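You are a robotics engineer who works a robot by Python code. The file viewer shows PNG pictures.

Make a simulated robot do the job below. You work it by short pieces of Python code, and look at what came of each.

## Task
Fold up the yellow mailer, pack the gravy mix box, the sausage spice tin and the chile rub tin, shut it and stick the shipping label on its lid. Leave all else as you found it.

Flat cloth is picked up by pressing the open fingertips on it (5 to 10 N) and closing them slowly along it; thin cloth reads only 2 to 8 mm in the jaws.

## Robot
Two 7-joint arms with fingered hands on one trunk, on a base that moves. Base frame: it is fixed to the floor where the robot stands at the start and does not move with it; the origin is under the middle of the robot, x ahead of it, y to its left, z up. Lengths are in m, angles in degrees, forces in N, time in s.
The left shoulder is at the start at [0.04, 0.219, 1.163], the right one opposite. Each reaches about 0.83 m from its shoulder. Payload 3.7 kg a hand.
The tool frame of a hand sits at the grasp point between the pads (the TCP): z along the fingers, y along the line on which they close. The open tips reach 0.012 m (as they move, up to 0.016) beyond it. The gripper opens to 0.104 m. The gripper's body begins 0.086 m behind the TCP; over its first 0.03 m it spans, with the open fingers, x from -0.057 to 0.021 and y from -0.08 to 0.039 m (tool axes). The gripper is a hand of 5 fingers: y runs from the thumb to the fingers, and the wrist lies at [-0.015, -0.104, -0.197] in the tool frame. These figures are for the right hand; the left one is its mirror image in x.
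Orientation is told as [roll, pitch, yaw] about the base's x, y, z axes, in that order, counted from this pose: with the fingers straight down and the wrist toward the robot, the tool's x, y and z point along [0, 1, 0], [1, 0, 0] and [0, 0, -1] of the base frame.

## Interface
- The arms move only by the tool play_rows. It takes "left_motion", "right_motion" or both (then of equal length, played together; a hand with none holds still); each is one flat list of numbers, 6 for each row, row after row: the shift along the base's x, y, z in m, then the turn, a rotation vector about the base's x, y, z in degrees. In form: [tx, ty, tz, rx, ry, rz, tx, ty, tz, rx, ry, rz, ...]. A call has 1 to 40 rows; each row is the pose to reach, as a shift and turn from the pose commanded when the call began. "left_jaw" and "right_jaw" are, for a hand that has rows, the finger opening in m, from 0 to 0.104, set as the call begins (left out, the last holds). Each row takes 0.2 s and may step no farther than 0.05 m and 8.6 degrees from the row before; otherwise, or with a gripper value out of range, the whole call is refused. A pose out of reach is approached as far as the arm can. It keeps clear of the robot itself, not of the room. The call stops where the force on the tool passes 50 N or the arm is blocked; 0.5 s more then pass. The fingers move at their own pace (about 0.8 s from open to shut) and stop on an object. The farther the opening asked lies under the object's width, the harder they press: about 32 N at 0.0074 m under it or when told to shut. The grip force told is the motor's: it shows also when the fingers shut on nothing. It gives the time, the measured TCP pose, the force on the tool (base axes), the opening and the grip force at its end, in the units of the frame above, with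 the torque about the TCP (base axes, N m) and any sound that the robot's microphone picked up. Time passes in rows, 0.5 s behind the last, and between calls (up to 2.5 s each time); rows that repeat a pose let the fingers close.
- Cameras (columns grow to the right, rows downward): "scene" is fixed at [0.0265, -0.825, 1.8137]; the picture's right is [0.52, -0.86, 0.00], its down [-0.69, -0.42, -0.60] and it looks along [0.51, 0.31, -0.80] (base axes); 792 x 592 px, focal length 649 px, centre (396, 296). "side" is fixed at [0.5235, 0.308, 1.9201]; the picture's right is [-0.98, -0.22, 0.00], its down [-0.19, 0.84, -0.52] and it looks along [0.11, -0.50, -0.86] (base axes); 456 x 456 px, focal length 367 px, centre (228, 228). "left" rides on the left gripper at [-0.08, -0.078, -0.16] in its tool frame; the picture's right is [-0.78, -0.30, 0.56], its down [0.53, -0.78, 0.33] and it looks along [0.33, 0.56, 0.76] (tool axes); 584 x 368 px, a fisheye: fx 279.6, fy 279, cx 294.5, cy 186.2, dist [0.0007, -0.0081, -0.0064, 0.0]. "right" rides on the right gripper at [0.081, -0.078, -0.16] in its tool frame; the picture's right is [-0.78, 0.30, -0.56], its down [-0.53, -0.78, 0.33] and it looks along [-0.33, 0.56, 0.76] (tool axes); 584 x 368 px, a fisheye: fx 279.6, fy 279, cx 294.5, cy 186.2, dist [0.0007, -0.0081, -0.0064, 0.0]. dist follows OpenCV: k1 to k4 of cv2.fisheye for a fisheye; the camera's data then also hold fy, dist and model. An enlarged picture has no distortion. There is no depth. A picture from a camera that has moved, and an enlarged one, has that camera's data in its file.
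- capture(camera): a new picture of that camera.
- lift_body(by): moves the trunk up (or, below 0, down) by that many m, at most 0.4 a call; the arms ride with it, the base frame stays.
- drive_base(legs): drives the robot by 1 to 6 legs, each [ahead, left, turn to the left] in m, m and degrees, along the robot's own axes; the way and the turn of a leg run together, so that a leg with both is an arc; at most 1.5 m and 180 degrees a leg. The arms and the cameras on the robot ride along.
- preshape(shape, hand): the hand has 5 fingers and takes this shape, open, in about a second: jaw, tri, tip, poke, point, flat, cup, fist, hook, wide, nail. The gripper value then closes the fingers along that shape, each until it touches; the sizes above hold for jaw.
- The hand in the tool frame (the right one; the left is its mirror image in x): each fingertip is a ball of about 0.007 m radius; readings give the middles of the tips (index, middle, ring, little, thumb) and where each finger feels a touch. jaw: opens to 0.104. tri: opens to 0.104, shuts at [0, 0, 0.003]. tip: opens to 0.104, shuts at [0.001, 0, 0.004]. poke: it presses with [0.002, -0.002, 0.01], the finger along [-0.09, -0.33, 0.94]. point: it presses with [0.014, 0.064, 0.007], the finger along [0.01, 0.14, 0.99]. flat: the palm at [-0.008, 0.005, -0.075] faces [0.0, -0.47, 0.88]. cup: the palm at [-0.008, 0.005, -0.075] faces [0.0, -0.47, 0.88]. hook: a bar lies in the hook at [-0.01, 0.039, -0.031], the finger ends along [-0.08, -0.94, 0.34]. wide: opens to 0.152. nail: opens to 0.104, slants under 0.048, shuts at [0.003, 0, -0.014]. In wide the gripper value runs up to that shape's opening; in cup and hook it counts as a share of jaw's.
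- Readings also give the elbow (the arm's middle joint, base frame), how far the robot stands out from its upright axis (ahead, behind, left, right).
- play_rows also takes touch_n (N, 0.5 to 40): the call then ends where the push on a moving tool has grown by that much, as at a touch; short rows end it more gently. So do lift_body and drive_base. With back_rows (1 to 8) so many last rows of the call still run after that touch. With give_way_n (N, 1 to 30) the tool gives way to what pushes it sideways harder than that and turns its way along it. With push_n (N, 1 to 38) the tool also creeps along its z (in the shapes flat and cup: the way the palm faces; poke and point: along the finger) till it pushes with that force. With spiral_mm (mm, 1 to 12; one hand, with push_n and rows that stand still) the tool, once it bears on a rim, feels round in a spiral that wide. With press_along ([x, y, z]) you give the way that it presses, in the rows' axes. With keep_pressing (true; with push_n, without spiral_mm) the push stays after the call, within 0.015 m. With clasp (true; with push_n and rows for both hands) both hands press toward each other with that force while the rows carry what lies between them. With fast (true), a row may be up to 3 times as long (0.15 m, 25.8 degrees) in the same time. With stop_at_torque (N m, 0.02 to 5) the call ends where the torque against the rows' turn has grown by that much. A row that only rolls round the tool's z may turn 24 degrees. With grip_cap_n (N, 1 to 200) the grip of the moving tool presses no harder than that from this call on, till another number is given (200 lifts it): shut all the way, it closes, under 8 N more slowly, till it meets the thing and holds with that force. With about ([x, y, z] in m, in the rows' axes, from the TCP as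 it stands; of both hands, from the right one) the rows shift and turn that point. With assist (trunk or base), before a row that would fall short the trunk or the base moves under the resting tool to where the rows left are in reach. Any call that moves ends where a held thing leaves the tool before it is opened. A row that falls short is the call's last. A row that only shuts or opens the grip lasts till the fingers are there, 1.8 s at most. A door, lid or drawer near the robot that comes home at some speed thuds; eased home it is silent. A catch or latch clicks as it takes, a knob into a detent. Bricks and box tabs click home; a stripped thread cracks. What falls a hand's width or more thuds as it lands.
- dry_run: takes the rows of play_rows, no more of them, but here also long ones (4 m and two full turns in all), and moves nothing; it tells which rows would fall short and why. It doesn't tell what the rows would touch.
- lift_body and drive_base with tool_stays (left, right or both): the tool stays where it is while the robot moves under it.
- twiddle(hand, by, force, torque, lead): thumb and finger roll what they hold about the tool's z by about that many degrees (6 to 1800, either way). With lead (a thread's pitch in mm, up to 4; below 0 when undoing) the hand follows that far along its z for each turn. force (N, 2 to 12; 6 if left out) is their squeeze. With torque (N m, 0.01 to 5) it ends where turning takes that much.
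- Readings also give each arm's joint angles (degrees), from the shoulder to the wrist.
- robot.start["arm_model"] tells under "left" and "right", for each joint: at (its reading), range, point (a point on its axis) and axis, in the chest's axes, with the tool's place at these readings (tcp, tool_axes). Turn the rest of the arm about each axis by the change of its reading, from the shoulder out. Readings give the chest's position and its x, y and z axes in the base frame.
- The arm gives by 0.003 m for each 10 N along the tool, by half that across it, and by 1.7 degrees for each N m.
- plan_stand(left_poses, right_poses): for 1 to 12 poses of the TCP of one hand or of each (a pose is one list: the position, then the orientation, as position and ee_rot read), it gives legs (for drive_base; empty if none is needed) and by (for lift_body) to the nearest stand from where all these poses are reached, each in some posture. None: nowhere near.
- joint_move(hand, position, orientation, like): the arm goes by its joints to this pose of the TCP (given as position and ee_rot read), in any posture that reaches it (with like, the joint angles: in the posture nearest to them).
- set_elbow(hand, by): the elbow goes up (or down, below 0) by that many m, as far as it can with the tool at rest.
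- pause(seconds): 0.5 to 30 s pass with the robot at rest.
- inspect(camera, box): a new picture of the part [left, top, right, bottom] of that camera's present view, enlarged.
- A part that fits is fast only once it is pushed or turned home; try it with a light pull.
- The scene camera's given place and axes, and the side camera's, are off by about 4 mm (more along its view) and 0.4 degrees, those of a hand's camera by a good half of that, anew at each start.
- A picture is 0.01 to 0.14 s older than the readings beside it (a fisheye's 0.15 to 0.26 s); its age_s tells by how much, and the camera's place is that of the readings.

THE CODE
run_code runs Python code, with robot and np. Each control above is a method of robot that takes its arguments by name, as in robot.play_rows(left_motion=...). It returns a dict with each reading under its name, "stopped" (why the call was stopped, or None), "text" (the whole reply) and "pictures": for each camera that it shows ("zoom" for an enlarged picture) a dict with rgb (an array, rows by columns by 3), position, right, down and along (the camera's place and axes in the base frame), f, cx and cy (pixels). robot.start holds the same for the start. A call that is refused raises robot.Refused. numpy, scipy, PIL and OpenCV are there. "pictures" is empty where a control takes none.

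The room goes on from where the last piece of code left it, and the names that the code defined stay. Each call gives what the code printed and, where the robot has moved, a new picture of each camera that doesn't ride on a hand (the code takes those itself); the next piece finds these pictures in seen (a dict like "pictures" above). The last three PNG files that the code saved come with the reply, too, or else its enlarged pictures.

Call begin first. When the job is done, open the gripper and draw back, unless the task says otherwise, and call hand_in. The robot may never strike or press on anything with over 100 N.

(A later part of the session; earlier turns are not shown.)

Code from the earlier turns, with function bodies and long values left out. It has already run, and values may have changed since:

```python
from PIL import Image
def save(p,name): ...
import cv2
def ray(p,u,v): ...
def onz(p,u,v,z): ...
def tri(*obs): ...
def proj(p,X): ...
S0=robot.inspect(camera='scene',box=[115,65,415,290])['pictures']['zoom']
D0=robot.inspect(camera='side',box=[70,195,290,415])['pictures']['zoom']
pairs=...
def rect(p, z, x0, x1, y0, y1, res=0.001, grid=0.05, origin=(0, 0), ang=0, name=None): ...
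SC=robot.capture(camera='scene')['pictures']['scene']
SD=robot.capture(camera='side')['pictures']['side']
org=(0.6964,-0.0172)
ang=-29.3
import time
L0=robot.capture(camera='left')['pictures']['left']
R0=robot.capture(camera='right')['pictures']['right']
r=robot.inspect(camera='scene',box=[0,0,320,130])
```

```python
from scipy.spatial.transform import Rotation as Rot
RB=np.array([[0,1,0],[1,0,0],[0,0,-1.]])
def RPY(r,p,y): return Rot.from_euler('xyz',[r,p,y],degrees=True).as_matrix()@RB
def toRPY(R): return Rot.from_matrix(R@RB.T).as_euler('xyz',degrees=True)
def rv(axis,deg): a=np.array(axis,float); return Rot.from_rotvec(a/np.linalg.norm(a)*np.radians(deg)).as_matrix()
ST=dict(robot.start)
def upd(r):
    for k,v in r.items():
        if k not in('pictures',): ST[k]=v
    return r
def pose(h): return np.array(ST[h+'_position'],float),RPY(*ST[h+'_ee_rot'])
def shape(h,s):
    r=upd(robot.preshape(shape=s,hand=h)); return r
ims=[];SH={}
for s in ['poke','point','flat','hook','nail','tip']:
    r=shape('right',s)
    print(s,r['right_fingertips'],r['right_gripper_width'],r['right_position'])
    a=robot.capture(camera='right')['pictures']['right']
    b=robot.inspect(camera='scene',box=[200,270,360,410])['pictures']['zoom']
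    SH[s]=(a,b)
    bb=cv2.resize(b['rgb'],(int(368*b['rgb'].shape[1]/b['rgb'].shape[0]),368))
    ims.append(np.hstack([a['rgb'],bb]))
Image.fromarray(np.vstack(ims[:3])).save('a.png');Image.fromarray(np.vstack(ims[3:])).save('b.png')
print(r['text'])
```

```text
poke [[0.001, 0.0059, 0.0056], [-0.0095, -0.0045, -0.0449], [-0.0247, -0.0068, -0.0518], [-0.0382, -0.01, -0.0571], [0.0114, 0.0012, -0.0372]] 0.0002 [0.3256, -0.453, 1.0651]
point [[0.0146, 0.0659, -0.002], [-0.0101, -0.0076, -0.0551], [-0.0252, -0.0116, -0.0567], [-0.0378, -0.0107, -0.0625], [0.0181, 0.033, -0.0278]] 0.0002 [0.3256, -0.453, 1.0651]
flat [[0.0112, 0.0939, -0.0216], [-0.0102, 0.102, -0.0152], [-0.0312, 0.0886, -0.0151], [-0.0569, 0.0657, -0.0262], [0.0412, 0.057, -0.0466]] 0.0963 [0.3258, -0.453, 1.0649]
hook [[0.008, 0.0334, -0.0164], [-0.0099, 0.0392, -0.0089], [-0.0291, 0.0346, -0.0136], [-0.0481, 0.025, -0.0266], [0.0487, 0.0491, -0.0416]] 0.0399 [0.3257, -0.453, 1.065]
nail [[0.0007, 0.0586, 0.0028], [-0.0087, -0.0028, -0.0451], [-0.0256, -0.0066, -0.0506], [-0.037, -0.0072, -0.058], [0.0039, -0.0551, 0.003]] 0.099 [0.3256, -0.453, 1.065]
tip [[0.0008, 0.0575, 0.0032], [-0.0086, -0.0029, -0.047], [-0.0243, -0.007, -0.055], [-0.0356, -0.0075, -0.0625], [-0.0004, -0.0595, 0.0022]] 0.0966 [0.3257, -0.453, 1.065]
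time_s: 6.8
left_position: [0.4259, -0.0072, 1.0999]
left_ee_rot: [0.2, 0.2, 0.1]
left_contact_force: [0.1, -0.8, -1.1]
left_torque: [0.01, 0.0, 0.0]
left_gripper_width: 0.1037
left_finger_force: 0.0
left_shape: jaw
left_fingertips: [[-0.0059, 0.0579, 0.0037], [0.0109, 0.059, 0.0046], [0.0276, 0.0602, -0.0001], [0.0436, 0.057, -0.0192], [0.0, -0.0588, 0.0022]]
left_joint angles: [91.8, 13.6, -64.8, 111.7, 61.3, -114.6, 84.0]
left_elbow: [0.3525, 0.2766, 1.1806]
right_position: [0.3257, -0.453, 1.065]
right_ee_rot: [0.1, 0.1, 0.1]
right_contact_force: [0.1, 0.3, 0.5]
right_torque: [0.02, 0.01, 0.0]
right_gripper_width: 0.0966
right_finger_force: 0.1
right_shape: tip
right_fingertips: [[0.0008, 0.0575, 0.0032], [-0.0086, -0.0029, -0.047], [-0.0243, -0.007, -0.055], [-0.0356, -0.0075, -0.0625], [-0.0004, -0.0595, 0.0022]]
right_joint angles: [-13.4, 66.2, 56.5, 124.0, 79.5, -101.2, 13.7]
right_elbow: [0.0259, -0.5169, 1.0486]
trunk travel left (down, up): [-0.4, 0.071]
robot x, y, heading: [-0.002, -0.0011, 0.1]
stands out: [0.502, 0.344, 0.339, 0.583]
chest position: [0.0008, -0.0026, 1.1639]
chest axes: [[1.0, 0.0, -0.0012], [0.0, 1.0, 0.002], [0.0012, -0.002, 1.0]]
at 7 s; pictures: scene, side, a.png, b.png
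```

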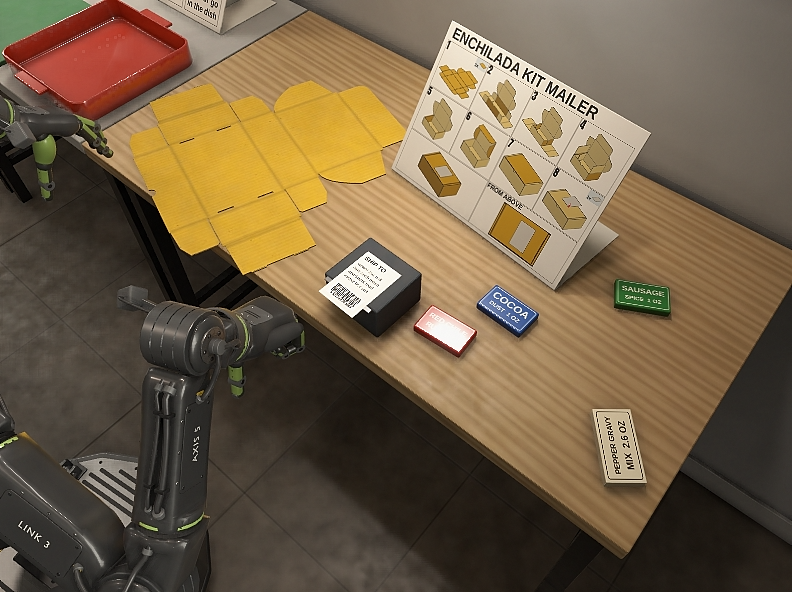

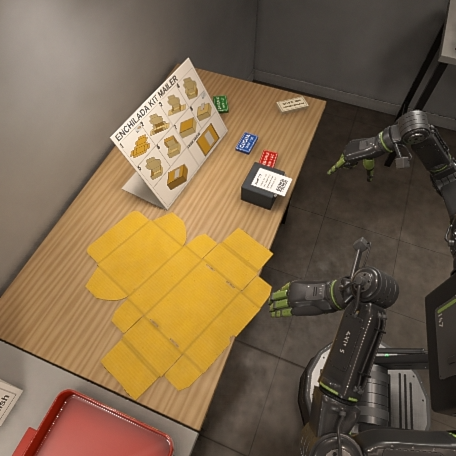

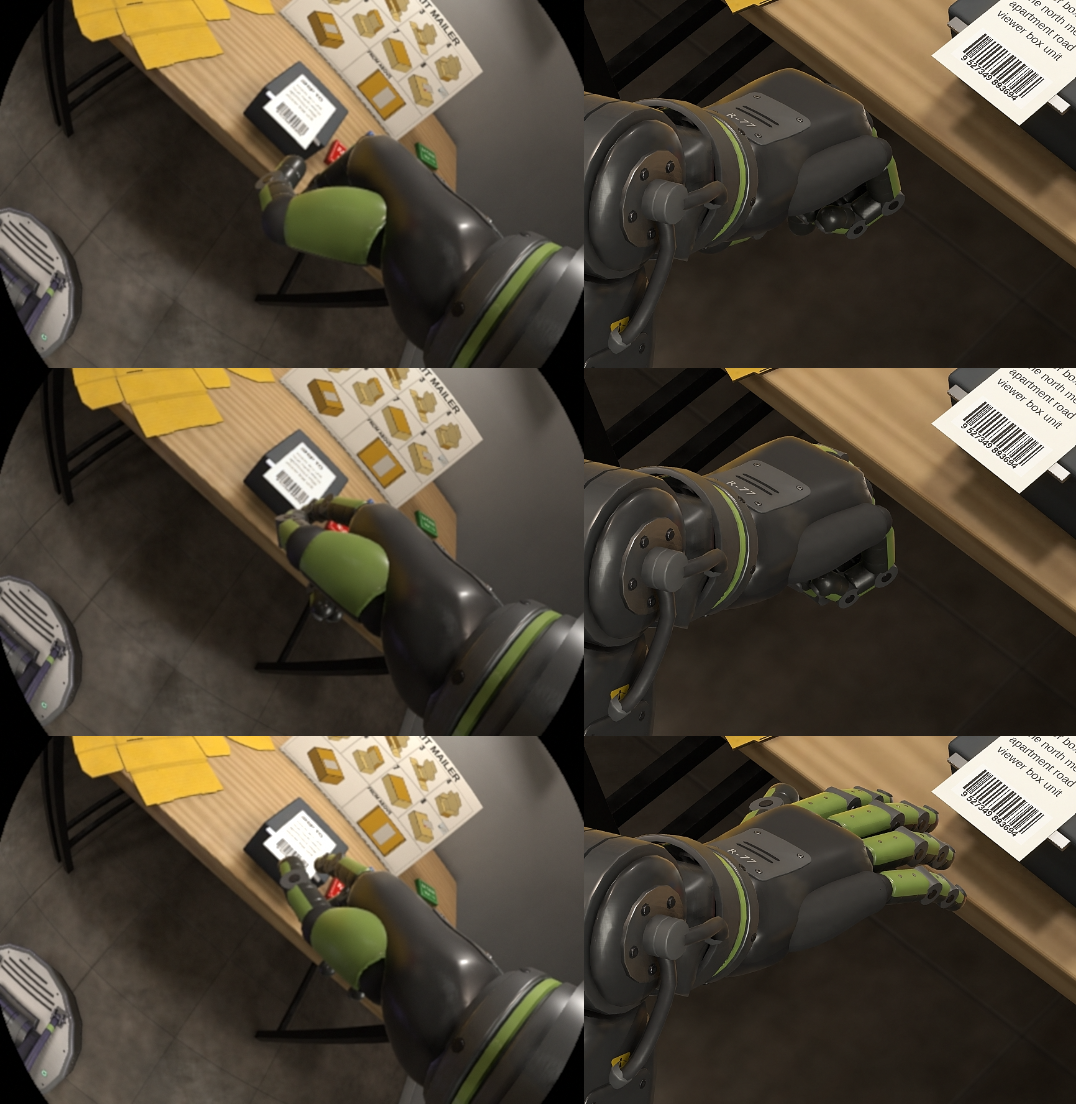

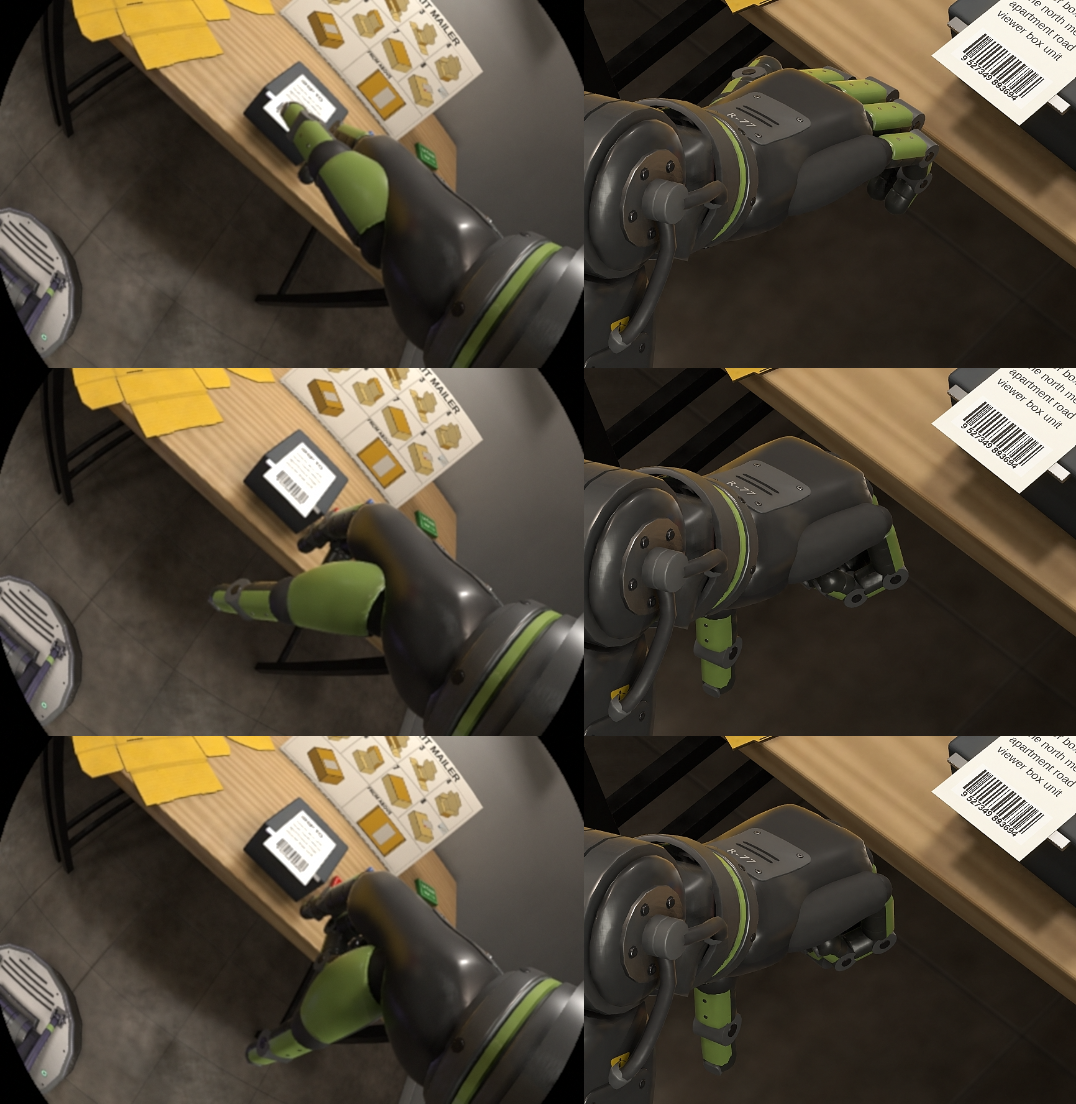

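```python
AM=robot.start['arm_model']
def fk(h,q,chest=None,full=False):
    m=AM[h]; R=np.eye(3); t=np.zeros(3); pts=[];axs=[]
    for i in range(7):
        a=np.array(m['axis'][i]);a=a/np.linalg.norm(a);p=np.array(m['point'][i])
        pts.append(R@p+t);axs.append(R@a)
        Ri=Rot.from_rotvec(a*np.radians(q[i]-m['at'][i])).as_matrix()
        t=R@(p-Ri@p)+t; R=R@Ri
    P=R@np.array(m['tcp'])+t; Q=R@np.array(m['tool_axes']).T
    cp,cR=chest if chest is not None else (np.array(ST['chest position']),np.array(ST['chest axes']).T)
    if full: return cR@P+cp,cR@Q,np.array(pts)@cR.T+cp,np.array(axs)@cR.T
    return cR@P+cp,cR@Q
def ik(h,P,Q,q0=None,chest=None,it=80,margin=2):
    q=np.array(ST[h+'_joint angles'] if q0 is None else q0,float); rg=np.array(AM[h]['range']);lo=rg[:,0]+margin;hi=rg[:,1]-margin
    q=np.clip(q,lo,hi)
    for k in range(it):
        p,R,pts,axs=fk(h,q,chest,True)
        e=np.r_[P-p,0.2*Rot.from_matrix(Q@R.T).as_rotvec()]
        if np.linalg.norm(e)<3e-4: break
        J=np.vstack([np.cross(axs,p-pts).T,0.2*axs.T]); w=np.ones(7)
        for _ in range(3):
            Jw=J*w; dq=np.degrees(w*(Jw.T@np.linalg.solve(Jw@Jw.T+1e-4*np.eye(6),e)))
            bad=((q>=hi-1e-6)&(dq>0))|((q<=lo+1e-6)&(dq<0))
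            if not bad.any(): break
            w[bad]=0
        dq*=min(1,15/(np.abs(dq).max()+1e-9)); q=np.clip(q+dq,lo,hi)
    return q,np.linalg.norm(e)
CMD={h:pose(h) for h in('left','right')}
def rows_for(h,way,step=0.02,astep=5.0):
    P0,R0=CMD[h]; out=[]; p,R=P0,R0
    for P,Q in way:
        P=np.array(P,float); w=Rot.from_matrix(Q@R.T).as_rotvec()
        n=max(1,int(np.ceil(max(np.linalg.norm(P-p)/step,np.degrees(np.linalg.norm(w))/astep)-1e-6)))
        for i in range(1,n+1): out.append((p+(P-p)*i/n,Rot.from_rotvec(w*i/n).as_matrix()@R))
        p,R=P,Q
    return out
def flat_rows(h,ps):
    P0,R0=CMD[h]; return [float(x) for p,R in ps for x in np.r_[p-P0,np.degrees(Rot.from_matrix(R@R0.T).as_rotvec())]]
def brief(r,hs=('left','right')):
    s=''
    for h in hs:
        s+='%s p%s r%s F%s w%.4f g%.1f '%(h[0].upper(),r[h+'_position'],r[h+'_ee_rot'],r[h+'_contact_force'],r[h+'_gripper_width'],r[h+'_finger_force'])
        for k in r:
            if k.startswith(h) and 'touch' in k: s+='%s=%s '%(k[len(h)+1:],r[k])
    if r.get('stopped'): s+=' STOP: '+str(r['stopped'])
    known=('time_s','left_','right_','trunk travel','robot x','stands out','chest ')
    ex=[l for l in r['text'].split('\n') if not l.startswith(known) and l.strip()]
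    if ex: s+=' | '+' | '.join(ex)
    print(s)
def play(left=None,right=None,step=0.02,astep=5.0,hold=0,quiet=False,**kw):
    ps={h:rows_for(h,w,step,astep) for h,w in(('left',left),('right',right)) if w is not None}
    n=max(len(v) for v in ps.values())
    for h in ps: ps[h]=ps[h]+[ps[h][-1]]*(n-len(ps[h])+hold)
    n+=hold
    for i in range(0,n,40):
        a={h+'_motion':flat_rows(h,ps[h][i:i+40]) for h in ps}
        r=upd(robot.play_rows(**a,**kw))
        for h in ps:
            tgt=ps[h][i:i+40][-1]; m=pose(h)
            off=np.linalg.norm(m[0]-tgt[0]); ao=np.degrees(np.linalg.norm(Rot.from_matrix(m[1]@tgt[1].T).as_rotvec()))
            if r['stopped'] or 'push_n' in kw or 'give_way_n' in kw or off>0.008 or ao>4:
                CMD[h]=m
                if not r['stopped'] and 'push_n' not in kw: print('OFF',h,round(off,4),round(ao,1))
            else: CMD[h]=tgt
        if r['stopped']: break
    if not quiet or r['stopped']: brief(r,list(ps))
    return r
def go(h,P=None,Q=None,d=None,jaw=None,**kw):
    p,R=CMD[h]; P=p if P is None else np.array(P,float); Q=R if Q is None else Q
    if d is not None: P=P+np.array(d,float)
    if jaw is not None: kw[h+'_jaw']=jaw
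    return play(**{h:[(P,Q)]},**kw)
def sync():
    for h in CMD: CMD[h]=pose(h)
def zoom(cam,X,half,name=None):
    p={'scene':SC,'side':SD}[cam] if cam in('scene','side') else robot.capture(camera=cam)['pictures'][cam]
    u,v=proj(p,X)[0]; H,W=p['rgb'].shape[:2]; hw=half*W/H
    u=np.clip(u,hw,W-hw);v=np.clip(v,half,H-half)
    z=robot.inspect(camera=cam,box=[int(u-hw),int(v-half),int(u+hw),int(v+half)])['pictures']['zoom']
    if name: save(z,name)
    return z
print(fk('right',ST['right_joint angles']))
go('right',[0.36,-0.40,1.12],RPY(45,0,0))
ims=[]
for s,j in [('poke',None),('point',None),('nail',0.07),('nail',0.04),('nail',0.005),('tip',0.03)]:
    if ST['right_shape']!=s: shape('right',s)
    if j is not None: go('right',jaw=j,hold=4,quiet=True)
    print(s,j,ST['right_fingertips'][0],ST['right_fingertips'][4],ST['right_gripper_width'])
    p,R=pose('right'); z=zoom('side',p+R@[0,0,-0.05],38); SH[s,j]=(z,p,R); ims.append(z['rgb'])
Image.fromarray(np.vstack([np.hstack(ims[:3]),np.hstack(ims[3:])])).save('a.png')
```

```text
(array([ 0.3235, -0.4521,  1.0688]), array([[-0.0007,  1.    ,  0.0001],
       [ 1.    ,  0.0006,  0.0001],
       [ 0.0001,  0.0001, -1.    ]]))
R p[0.3598, -0.3991, 1.1216] r[45.0, -0.2, -0.1] F[-0.2, -0.1, 0.3] w0.0966 g0.1  | right joints allow a turn about the tool's z of: [160.0, -100.0]
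poke None [0.0005, 0.0063, 0.0052] [0.0109, 0.0015, -0.0382] 0.0001
point None [0.0133, 0.0641, -0.0002] [0.0173, 0.0318, -0.0256] 0.0001
nail 0.07 [0.0002, 0.0423, 0.0031] [-0.0001, -0.0433, 0.0015] 0.0709
nail 0.04 [0.0019, 0.0273, -0.0147] [0.0025, -0.0275, -0.0146] 0.0416
nail 0.005 [0.0045, 0.01, -0.0143] [0.0021, -0.0101, -0.0148] 0.0047
tip 0.03 [-0.0009, 0.0219, 0.0048] [0.0004, -0.0231, 0.004] 0.0294
at 25 s; pictures: scene, side, a.png
```

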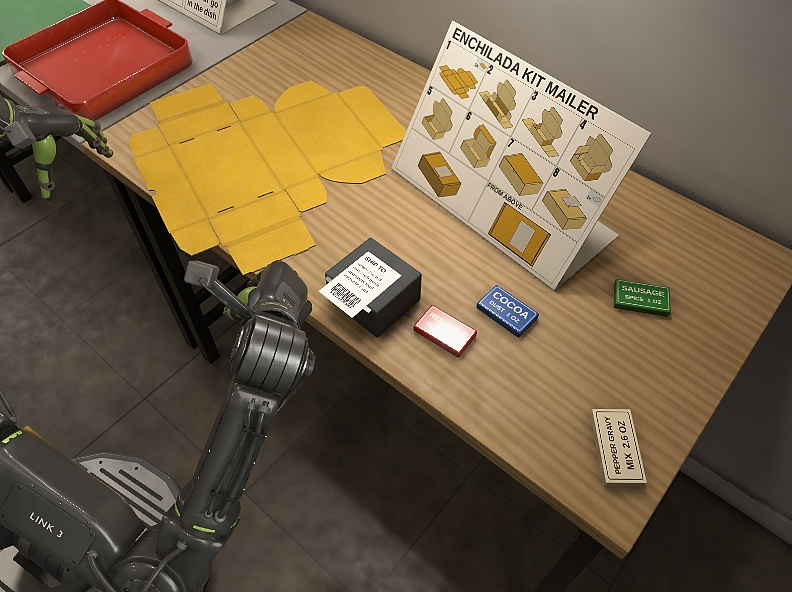

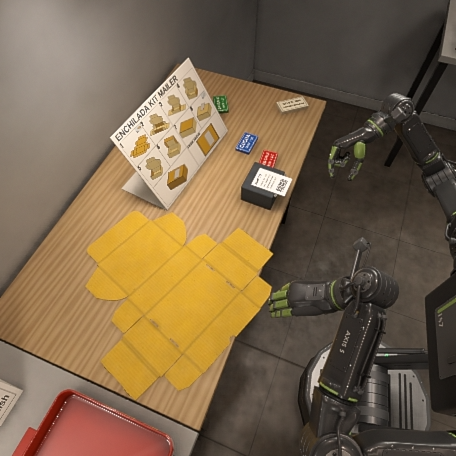

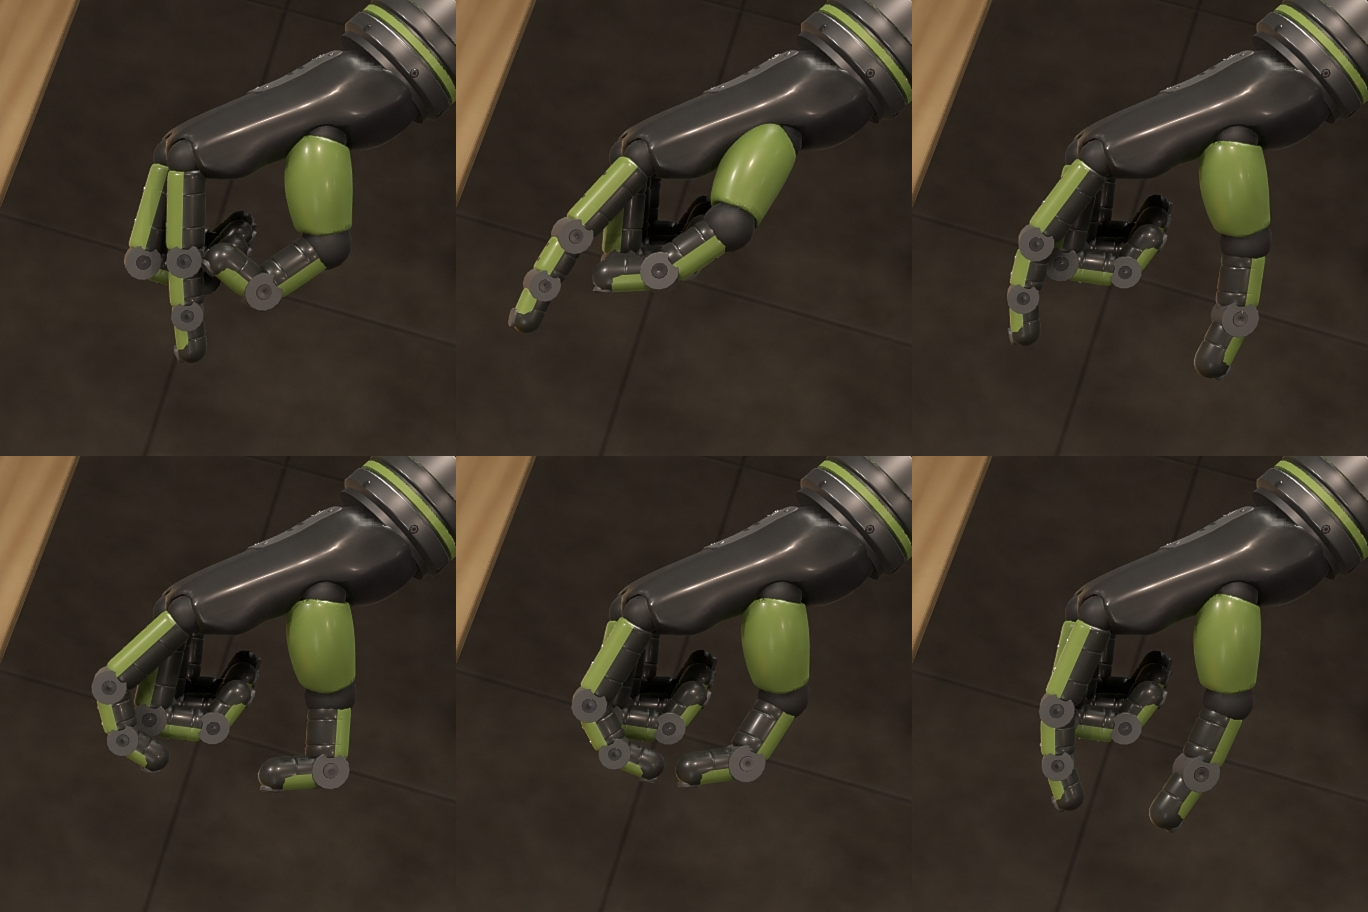

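```python
def rect_plane(p,O,ex,ey,x0,x1,y0,y1,res,grid=0.02):
    W=int(round((x1-x0)/res));H=int(round((y1-y0)/res))
    xs=x0+(np.arange(W)+.5)*res; ys=y0+(np.arange(H)+.5)*res
    XX,YY=np.meshgrid(xs,ys); P=O+XX[...,None]*ex+YY[...,None]*ey
    uv=proj(p,P.reshape(-1,3)).reshape(H,W,2).astype(np.float32)
    im=cv2.remap(np.asarray(p['rgb']).astype(np.uint8),uv[...,0],uv[...,1],cv2.INTER_CUBIC)
    im=(255*(im/255.)**0.7).astype(np.uint8); ov=im.copy()
    gx=np.arange(np.ceil(x0/grid),np.floor(x1/grid)+1)*grid; gy=np.arange(np.ceil(y0/grid),np.floor(y1/grid)+1)*grid
    for g in gx: c=int((g-x0)/res); cv2.line(ov,(c,0),(c,H),(0,255,255),1)
    for g in gy: c=int((g-y0)/res); cv2.line(ov,(0,c),(W,c),(0,255,255),1)
    im=cv2.addWeighted(ov,.25,im,.75,0)
    for g in gx: cv2.putText(im,'%d'%round(g*1000),(int((g-x0)/res)+1,10),0,.35,(255,255,255),1)
    for g in gy: cv2.putText(im,'%d'%round(g*1000),(1,int((g-y0)/res)-1),0,.35,(255,255,255),1)
    return im
ims=[]
for k in [('poke',None),('point',None),('nail',0.07),('nail',0.04),('nail',0.005),('tip',0.03)]:
    z,p,R=SH[k]; ims.append(rect_plane(z,p+0.005*R[:,0],R[:,1],R[:,2],-0.09,0.09,-0.14,0.03,0.0004))
Image.fromarray(np.vstack([np.hstack(ims[:3]),np.hstack(ims[3:])])).save('a.png')
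```

```text
at 25 s; pictures: a.png
```

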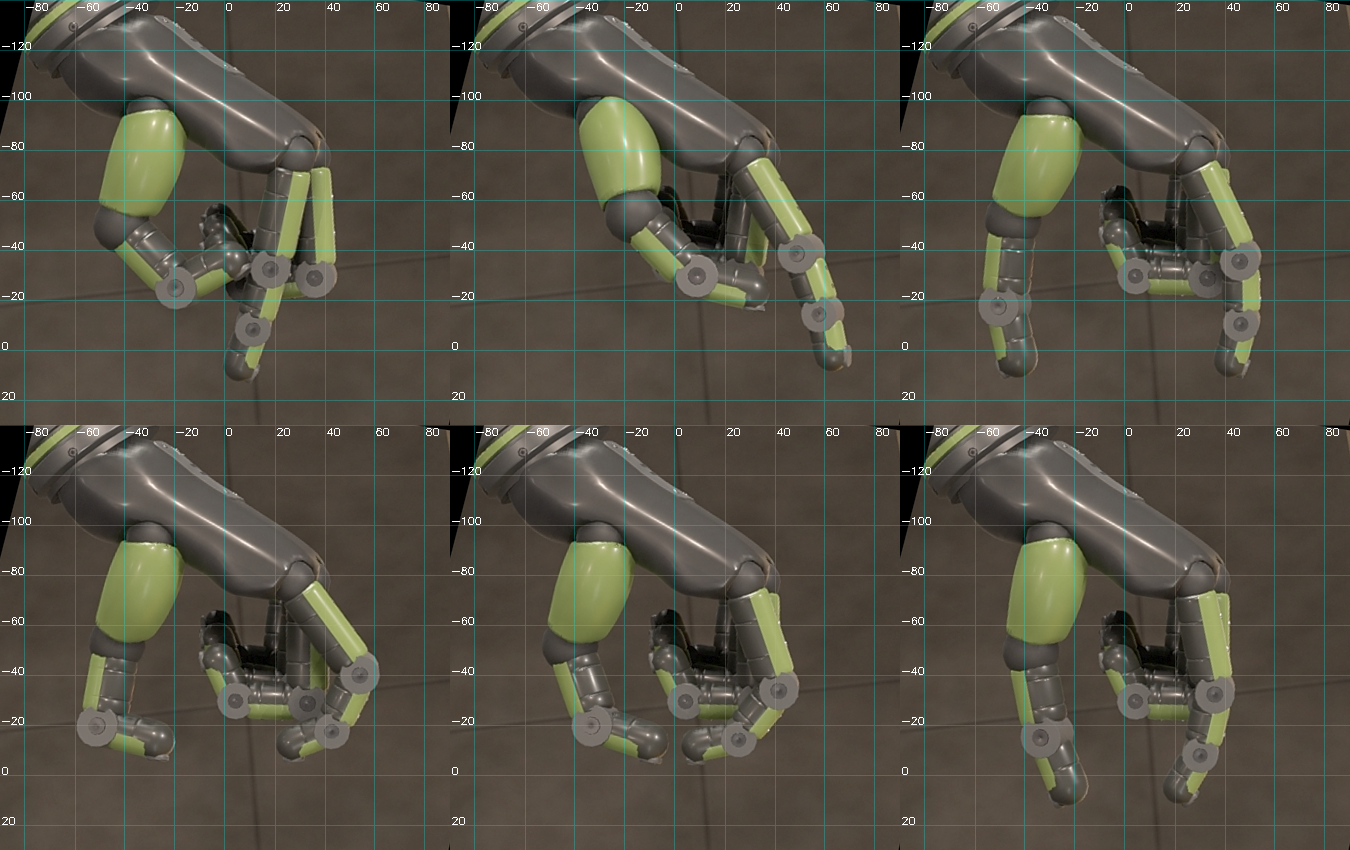

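```python
rng=np.random.default_rng(0)
def best_ik(h,P,Q,chest=None,n=6,q0=None):
    rg=np.array(AM[h]['range']); sols=[]
    seeds=[np.array(ST[h+'_joint angles'] if q0 is None else q0,float)]+[np.array(s,float) for s in ([20,40,40,90,60,-70,20],[60,60,70,80,70,-60,0],[30,15,10,90,20,-60,0],[60,30,40,90,30,-70,-40])]
    for i,s in enumerate(seeds[:n]):
        if i>0 and h=='left': s=s*np.array([1,1,1,1,1,1,1])
        q,e=ik(h,P,Q,s,chest,it=60)
        if e<1e-3: sols.append(q)
    return sols
ch=(np.array([0,0,1.23]),np.eye(3))
for q in ([0,0,0,2,0,0,0],[0,0,0,90,0,0,0],[30,30,30,90,30,-60,0]):
    for h in('left','right'):
        p,R,pts,ax=fk(h,q,ch,True); print(h,q,p,toRPY(R).round(0),'elbow',pts[3],'wrist',pts[5])
```

```text
left [0, 0, 0, 2, 0, 0, 0] [0.0223 0.2046 0.398 ] [-0. 35. -0.] elbow [0.059  0.2208 0.913 ] wrist [0.0496 0.2201 0.6196]
right [0, 0, 0, 2, 0, 0, 0] [ 0.0221 -0.2034  0.3991] [-0. 35. -0.] elbow [ 0.059  -0.2174  0.9139] wrist [ 0.0494 -0.218   0.6205]
left [0, 0, 0, 90, 0, 0, 0] [0.5724 0.2056 0.8584] [ -0. -53.   0.] elbow [0.059  0.2208 0.913 ] wrist [0.3518 0.2207 0.8934]
right [0, 0, 0, 90, 0, 0, 0] [ 0.5721 -0.2026  0.8591] [ -0. -53.   0.] elbow [ 0.059  -0.2174  0.9139] wrist [ 0.3518 -0.2175  0.8941]
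left [30, 30, 30, 90, 30, -60, 0] [0.5813 0.5582 1.0876] [-19. -34.  32.] elbow [0.1888 0.3882 1.005 ] wrist [0.3802 0.5253 1.1802]
right [30, 30, 30, 90, 30, -60, 0] [ 0.5811 -0.5542  1.0899] [ 19. -34. -32.] elbow [ 0.1887 -0.3845  1.0066] wrist [ 0.3802 -0.521   1.1822]
at 25 s; pictures: none, as the robot has not moved
```

```python
def reach(h,P,Q,chest=None):
    for s in ([20,40,40,90,60,-70,20],[60,70,70,80,70,-60,0],[30,15,10,90,20,-60,0],[80,30,-20,90,30,-70,60]):
        q,e=ik(h,np.array(P,float),Q,s,chest,it=40)
        if e<1e-3: return q
    return None
t=time.time()
for X in (0.42,0.50,0.58):
  for Y in (-0.1,0.1):
    print('x',X,'y',Y)
    for pit in (20,0,-30,-60):
        s=''
        for yaw in (-60,-30,0,30,60,90,120,150):
            q=reach('right',[X,Y,0.95],RPY(0,pit,yaw),ch); s+=(' %4d'%yaw if q is not None else '    .')
        print('  pitch',pit,s)
print(time.time()-t)
```

```text
x 0.42 y -0.1
  pitch 20   -60  -30    0   30   60   90  120  150
  pitch 0   -60  -30    0   30   60   90  120  150
  pitch -30   -60  -30    0   30   60   90  120  150
  pitch -60   -60  -30    0   30   60   90  120    .
x 0.42 y 0.1
  pitch 20   -60  -30    0   30   60   90  120  150
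  pitch 0   -60  -30    0   30   60   90  120  150
  pitch -30     .  -30    0   30   60   90  120    .
  pitch -60     .  -30    0   30   60   90  120    .
x 0.5 y -0.1
  pitch 20   -60  -30    0   30   60   90  120  150
  pitch 0   -60  -30    0   30   60   90  120  150
  pitch -30   -60  -30    0   30   60   90  120    .
  pitch -60   -60  -30    0   30   60   90    .    .
x 0.5 y 0.1
  pitch 20   -60  -30    0   30   60   90  120  150
  pitch 0   -60  -30    0   30   60   90  120    .
  pitch -30     .  -30    0   30   60   90    .    .
  pitch -60     .    .    0   30   60   90    .    .
x 0.58 y -0.1
  pitch 20   -60  -30    0   30   60   90  120  150
  pitch 0   -60  -30    0   30   60   90    .    .
  pitch -30   -60  -30    0   30   60   90    .    .
  pitch -60   -60  -30    0   30   60    .    .    .
x 0.58 y 0.1
  pitch 20     .  -30    0   30   60    .    .    .
  pitch 0     .  -30    0   30   60   90    .    .
  pitch -30     .  -30    0   30   60   90    .    .
  pitch -60     .    .    0   30   60    .    .    .
5.238710403442383
at 25 s; pictures: none, as the robot has not moved
```

```python
print('foot',onz(SC,207,358,0), onz(SC,30,203,0))
for uv in [(84,146),(300,330),(625,557)]: print('edge',onz(SC,*uv,0.917))
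for uv in [(197,432),(326,101)]: print('edge side',onz(SD,*uv,0.917))
print('left foot',onz(L0,560/1.5,392/1.5,0), onz(R0,103/1.5,(755-552)/1.5,0))
r=upd(robot.lift_body(by=0.06)); sync(); brief(r)
go('right',[0.33,-0.33,1.15],RPY(0,0,30))
print(ST['right_joint angles'],ST['trunk travel left (down, up)'])
```

```text
foot [ 0.6487  0.2704 -0.    ] [ 0.8298  1.3303 -0.    ]
edge [0.5946 0.2779 0.917 ]
edge [ 0.4553 -0.3793  0.917 ]
edge [ 0.3861 -0.9621  0.917 ]
edge side [0.6037 0.2886 0.917 ]
edge side [ 0.4019 -0.953   0.917 ]
left foot [0.6529 0.229  0.    ] [0.6516 0.2318 0.    ]
L p[0.4255, -0.0086, 1.1588] r[0.2, 0.3, 0.1] F[-0.1, 0.7, -0.3] w0.1037 g0.1 R p[0.3601, -0.4002, 1.1804] r[45.0, -0.1, 0.0] F[-0.2, 0.2, 0.3] w0.0294 g0.0 
R p[0.3297, -0.3286, 1.1514] r[0.0, 0.0, 30.0] F[0.4, 0.3, -0.2] w0.0294 g0.1  | right joints allow a turn about the tool's z of: [160.0, -180.0]
[-2.7, 79.8, 39.7, 129.7, 100.3, -88.1, 9.1] [-0.46, 0.011]
at 29 s; pictures: scene, side
```

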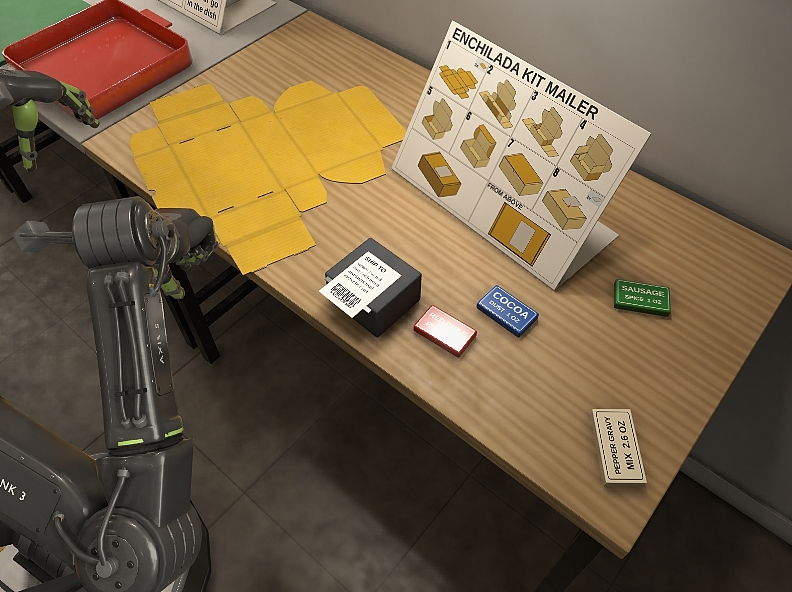

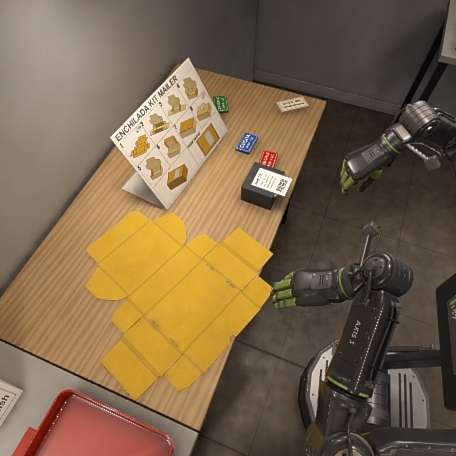

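```python
r=upd(robot.joint_move(hand='left',position=[0.36,0.25,1.13],orientation=[0,-10,-30],like=[5,65,35,120,90,-85,10])); sync(); brief(r); print(ST['left_joint angles'])
r=upd(robot.drive_base(legs=[[0.21,0.14,-22]])); sync(); brief(r); print(ST['robot x, y, heading'],ST['chest position'],ST['chest axes'])
```

```text
L p[0.3608, 0.2502, 1.1294] r[-0.3, -9.9, -29.9] F[-0.4, -0.1, 0.2] w0.1037 g0.1 R p[0.3287, -0.3279, 1.1504] r[0.3, -0.1, 30.0] F[-0.4, -0.4, 0.3] w0.0294 g0.1 
[-4.6, 88.4, 28.2, 138.7, 90.3, -62.5, 22.6]
L p[0.6597, 0.2023, 1.1299] r[-0.1, -10.1, -51.5] F[1.4, 0.0, -0.9] w0.1037 g0.1 R p[0.4184, -0.3234, 1.1511] r[0.2, 0.0, 8.4] F[1.0, -0.2, -0.7] w0.0294 g0.0 
[0.2305, 0.1027, -21.4] [0.233, 0.0999, 1.2178] [[0.9302, -0.367, -0.0015], [0.367, 0.9302, -0.0003], [0.0016, -0.0002, 1.0]]
at 36 s; pictures: scene, side
```

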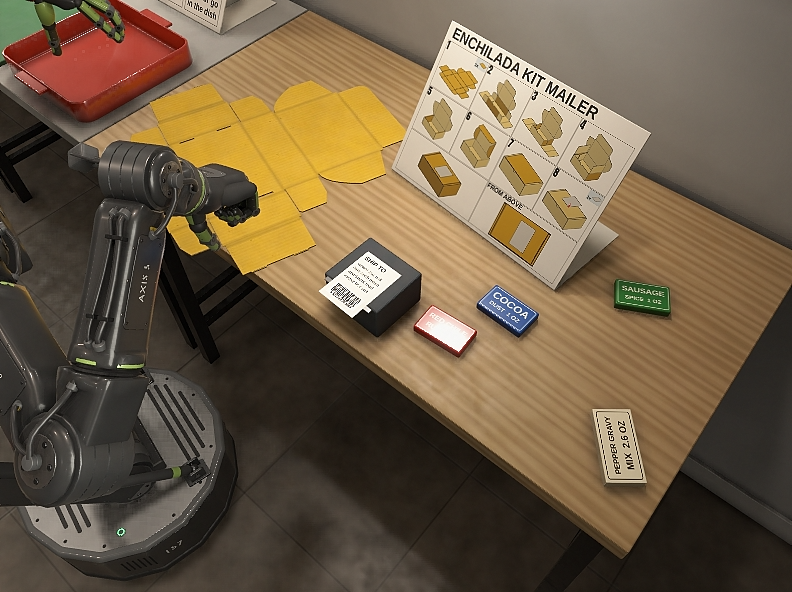

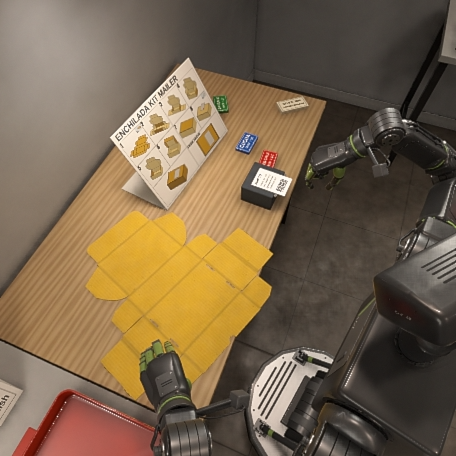

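```python
BX=dict(o=np.array([0.6964,-0.0172,0.917]),a=-29.3)
def BR(): return rv([0,0,1],BX['a'])
def W(u,v,w): return BX['o']+BR()@np.array([u,v,w],float)
def B(P): return BR().T@(np.array(P,float)-BX['o'])
def BQ(r,p,y): return BR()@RPY(r,p,y)
def tips(h):
    p,R=pose(h); return p+np.array(ST[h+'_fingertips'])@R.T
def tcp_for(Pt,Q,loc): return np.array(Pt)-Q@np.array(loc)
shape('left','poke')
Q=BQ(0,-10,-45); loc=np.array(ST['left_fingertips'][0]); print(loc)
go('left',tcp_for(W(0,0.03,0.04),Q,loc),Q)
r=go('left',d=[0,0,-0.04],touch_n=2,step=0.002)
print(tips('left')[0],B(tips('left')[0]))
def mark(z,Ps,col=(255,0,0),im=None):
    im=np.ascontiguousarray(z['rgb']).astype(np.uint8).copy() if im is None else im
    for u,v in proj(z,np.array(Ps)): cv2.drawMarker(im,(int(round(u)),int(round(v))),col,cv2.MARKER_CROSS,9,1)
    return im
t=tips('left')[0]
a=zoom('scene',t,50);b=zoom('side',t,38)
Image.fromarray(np.hstack([mark(a,[t]),cv2.resize(mark(b,[t]),(592,592))])).save('a.png')
```

```text
[-0.0021  0.0051  0.0045]
L p[0.7101, 0.0153, 0.9602] r[0.1, -9.9, -74.3] F[0.2, 0.1, -0.3] w0.0002 g0.1  | left joints allow a turn about the tool's z of: [0.0, 0.0]
L p[0.71, 0.0153, 0.9229] r[0.1, -9.9, -74.3] F[0.1, 0.5, 0.0] w0.0002 g0.0  | left joints allow a turn about the tool's z of: [0.0, -10.0]
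[0.7089 0.013  0.9194] [-0.0039  0.0324  0.0024]
at 46 s; pictures: scene, side, a.png
```

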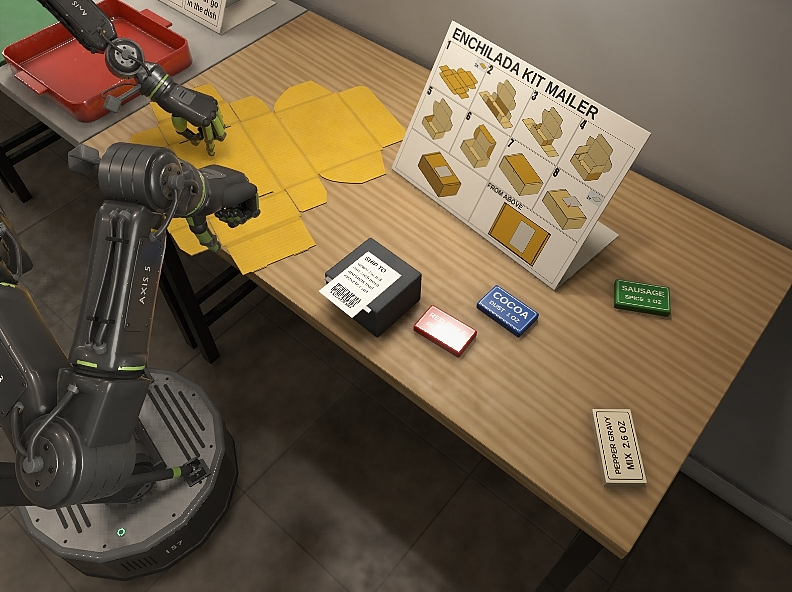

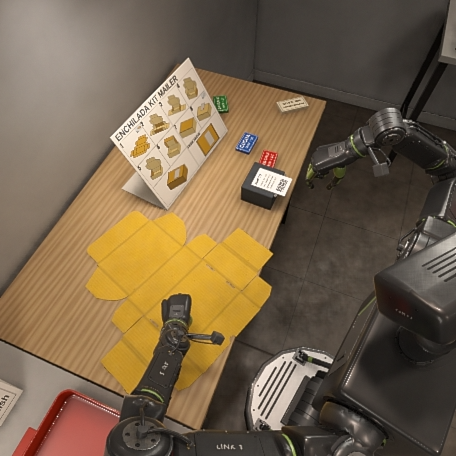

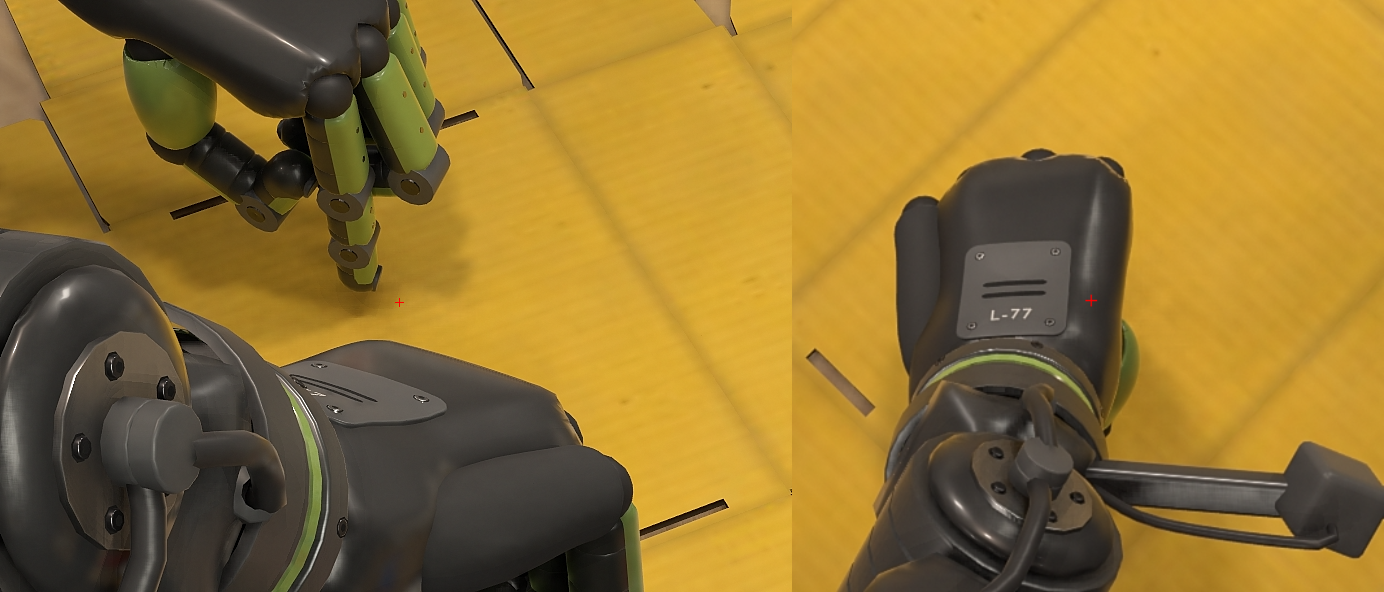

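```python
print(ST['left_joint angles'],ST['left_elbow'],ST['chest position'])
r=go('left',d=[0,0,-0.02],touch_n=2,step=0.001)
print(tips('left')[0],B(tips('left')[0])); print(r['text'])
```

```text
[-66.5, 146.3, 32.5, 110.0, -16.2, -8.2, 120.6] [0.646, 0.3502, 1.3073] [0.2324, 0.0999, 1.2199]
OFF left 0.0202 0.1
L p[0.7085, 0.0157, 0.9205] r[0.1, -9.9, -74.3] F[0.2, -0.1, 0.8] w0.0002 g0.1  | left hand out of reach, approached as far as the arm can: row 6 (row 6: joint 1, 2 at its end (1 is at the shoulder); short by 0.004 m and 0.0 degrees) | left joints allow a turn about the tool's z of: [0.0, -10.0]
[0.7074 0.0134 0.917 ] [-0.0054  0.032  -0.    ]
time_s: 47.0
left_position: [0.7085, 0.0157, 0.9205]
left_ee_rot: [0.1, -9.9, -74.3]
left_contact_force: [0.2, -0.1, 0.8]
left_torque: [-0.03, 0.01, 0.02]
left_gripper_width: 0.0002
left_finger_force: 0.1
left_shape: poke
left_fingertips: [[-0.0017, 0.0013, 0.0038], [0.0083, -0.0041, -0.0478], [0.0249, -0.0061, -0.055], [0.0372, -0.0093, -0.0611], [-0.006, -0.0039, -0.0409]]
left_joint angles: [-66.9, 146.1, 32.6, 110.1, -16.3, -8.5, 120.4]
left_elbow: [0.6447, 0.353, 1.3109]
left hand out of reach, approached as far as the arm can: row 6 (row 6: joint 1, 2 at its end (1 is at the shoulder); short by 0.004 m and 0.0 degrees)
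right_position: [0.4172, -0.327, 1.1505]
right_ee_rot: [0.3, -0.1, 8.4]
right_contact_force: [-0.2, 0.1, -0.4]
right_torque: [0.0, 0.03, 0.0]
right_gripper_width: 0.0294
right_finger_force: 0.1
right_shape: tip
right_fingertips: [[-0.0009, 0.0219, 0.0048], [-0.0094, -0.0039, -0.0474], [-0.0254, -0.007, -0.0542], [-0.0376, -0.0084, -0.0625], [0.0004, -0.0231, 0.004]]
right_joint angles: [-2.4, 80.0, 39.8, 129.3, 100.8, -88.3, 9.1]
right_elbow: [0.0839, -0.4142, 1.1745]
left joints allow a turn about the tool's z of: [0.0, -10.0]
trunk travel left (down, up): [-0.456, 0.015]
robot x, y, heading: [0.2305, 0.1027, -21.4]
stands out: [0.53, 0.301, 0.463, 0.605]
chest position: [0.2324, 0.1, 1.2199]
chest axes: [[0.9302, -0.367, -0.0016], [0.367, 0.9302, 0.001], [0.0012, -0.0016, 1.0]]
at 47 s; pictures: scene, side
```

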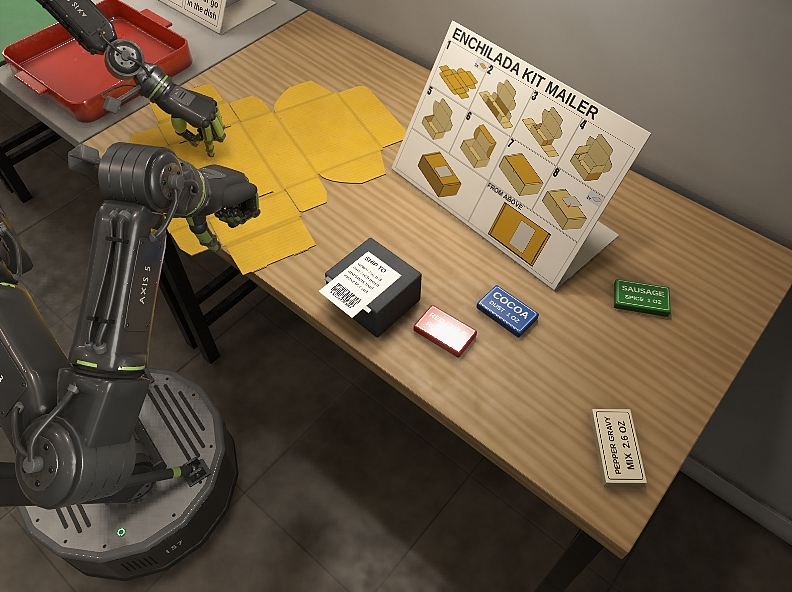

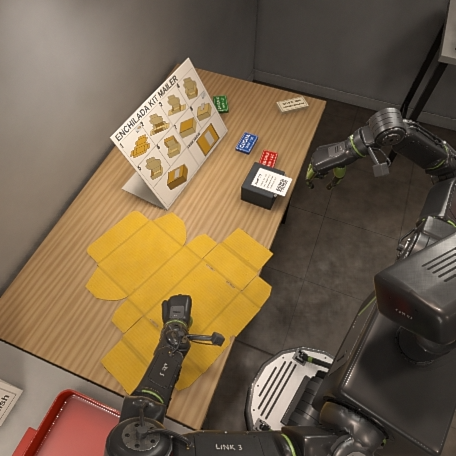

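```python
def qcost(h,q):
    rg=np.array(AM[h]['range']); m=np.minimum(q-rg[:,0],rg[:,1]-q)
    return np.sum(np.maximum(0,30-m)**2)/100+max(0,q[1]-55)**2/100+ (q[4]/120)**2+(q[6]/120)**2+(q[2]/120)**2
def ik_opt(h,P,Q,chest=None,seeds=None):
    best=None
    for s in seeds or ([20,40,40,90,60,-70,20],[50,45,0,90,50,-60,30],[30,15,10,90,20,-60,0],[70,30,-30,90,30,-70,60]):
        q,e=ik(h,np.array(P,float),Q,s,chest,it=40)
        if e>1e-3: continue
        for k in range(25):
            p,R,pts,axs=fk(h,q,chest,True); J=np.vstack([np.cross(axs,p-pts).T,axs.T]); n=np.linalg.svd(J)[2][-1]
            c0=qcost(h,q); g=(qcost(h,q+n)-qcost(h,q-n))
            q2,e=ik(h,np.array(P,float),Q,q-np.sign(g)*n*6,chest,it=10)
            if e<1e-3 and qcost(h,q2)<c0: q=q2
            else: break
        c=qcost(h,q)
        if best is None or c<best[0]: best=(c,q)
    return best
def jm(h,P=None,Q=None,like=None,quiet=False):
    p,R=CMD[h]; P=p if P is None else np.array(P,float); Q=R if Q is None else Q
    if like is None:
        b=ik_opt(h,P,Q); like=b[1]
    r=upd(robot.joint_move(hand=h,position=[float(x) for x in P],orientation=[float(x) for x in toRPY(Q)],like=[float(x) for x in like])); sync()
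    if not quiet: brief(r,[h]); print('  q',ST[h+'_joint angles'],'wanted',np.round(like))
    return r
go('left',d=[0,0,0.12])
Q=BQ(0,-10,-45)
for z in (0.0,0.12): print(ik_opt('left',W(0,0.03,z),Q))
jm('left')
```

```text
OFF left 0.0267 0.0
L p[0.7072, 0.0174, 1.0139] r[0.1, -9.9, -74.3] F[0.5, -0.1, -0.2] w0.0002 g0.1  | left hand out of reach, approached as far as the arm can: row 5 (row 5: joint 2 at its end (1 is at the shoulder); short by 0.008 m and 0.0 degrees) | left joints allow a turn about the tool's z of: [0.0, -60.0]
(np.float64(0.19067554766441797), array([ 21.1888,  11.2622, -11.5581, 108.1806,  42.8685, -85.1512, -27.7693]))
(np.float64(0.3027654498032556), array([ 43.1739,  28.9091, -27.1045, 113.2858,  60.1113, -84.7613,  -3.434 ]))
Traceback (most recent call last):
  File "code16", line 29, in <module>
    jm('left')
    ~~^^^^^^^^
  File "code16", line 23, in jm
    r=upd(robot.joint_move(hand=h,position=[float(x) for x in P],orientation=[float(x) for x in toRPY(Q)],like=[float(x) for x in like])); sync()
          ~~~~~~~~~~~~~~~~^^^^^^^^^^^^^^^^^^^^^^^^^^^^^^^^^^^^^^^^^^^^^^^^^^^^^^^^^^^^^^^^^^^^^^^^^^^^^^^^^^^^^^^^^^^^^^^^^^^^^^^^^^^^^^
Refused: it found no way there; nothing moved
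at 49 s; pictures: scene, side
```

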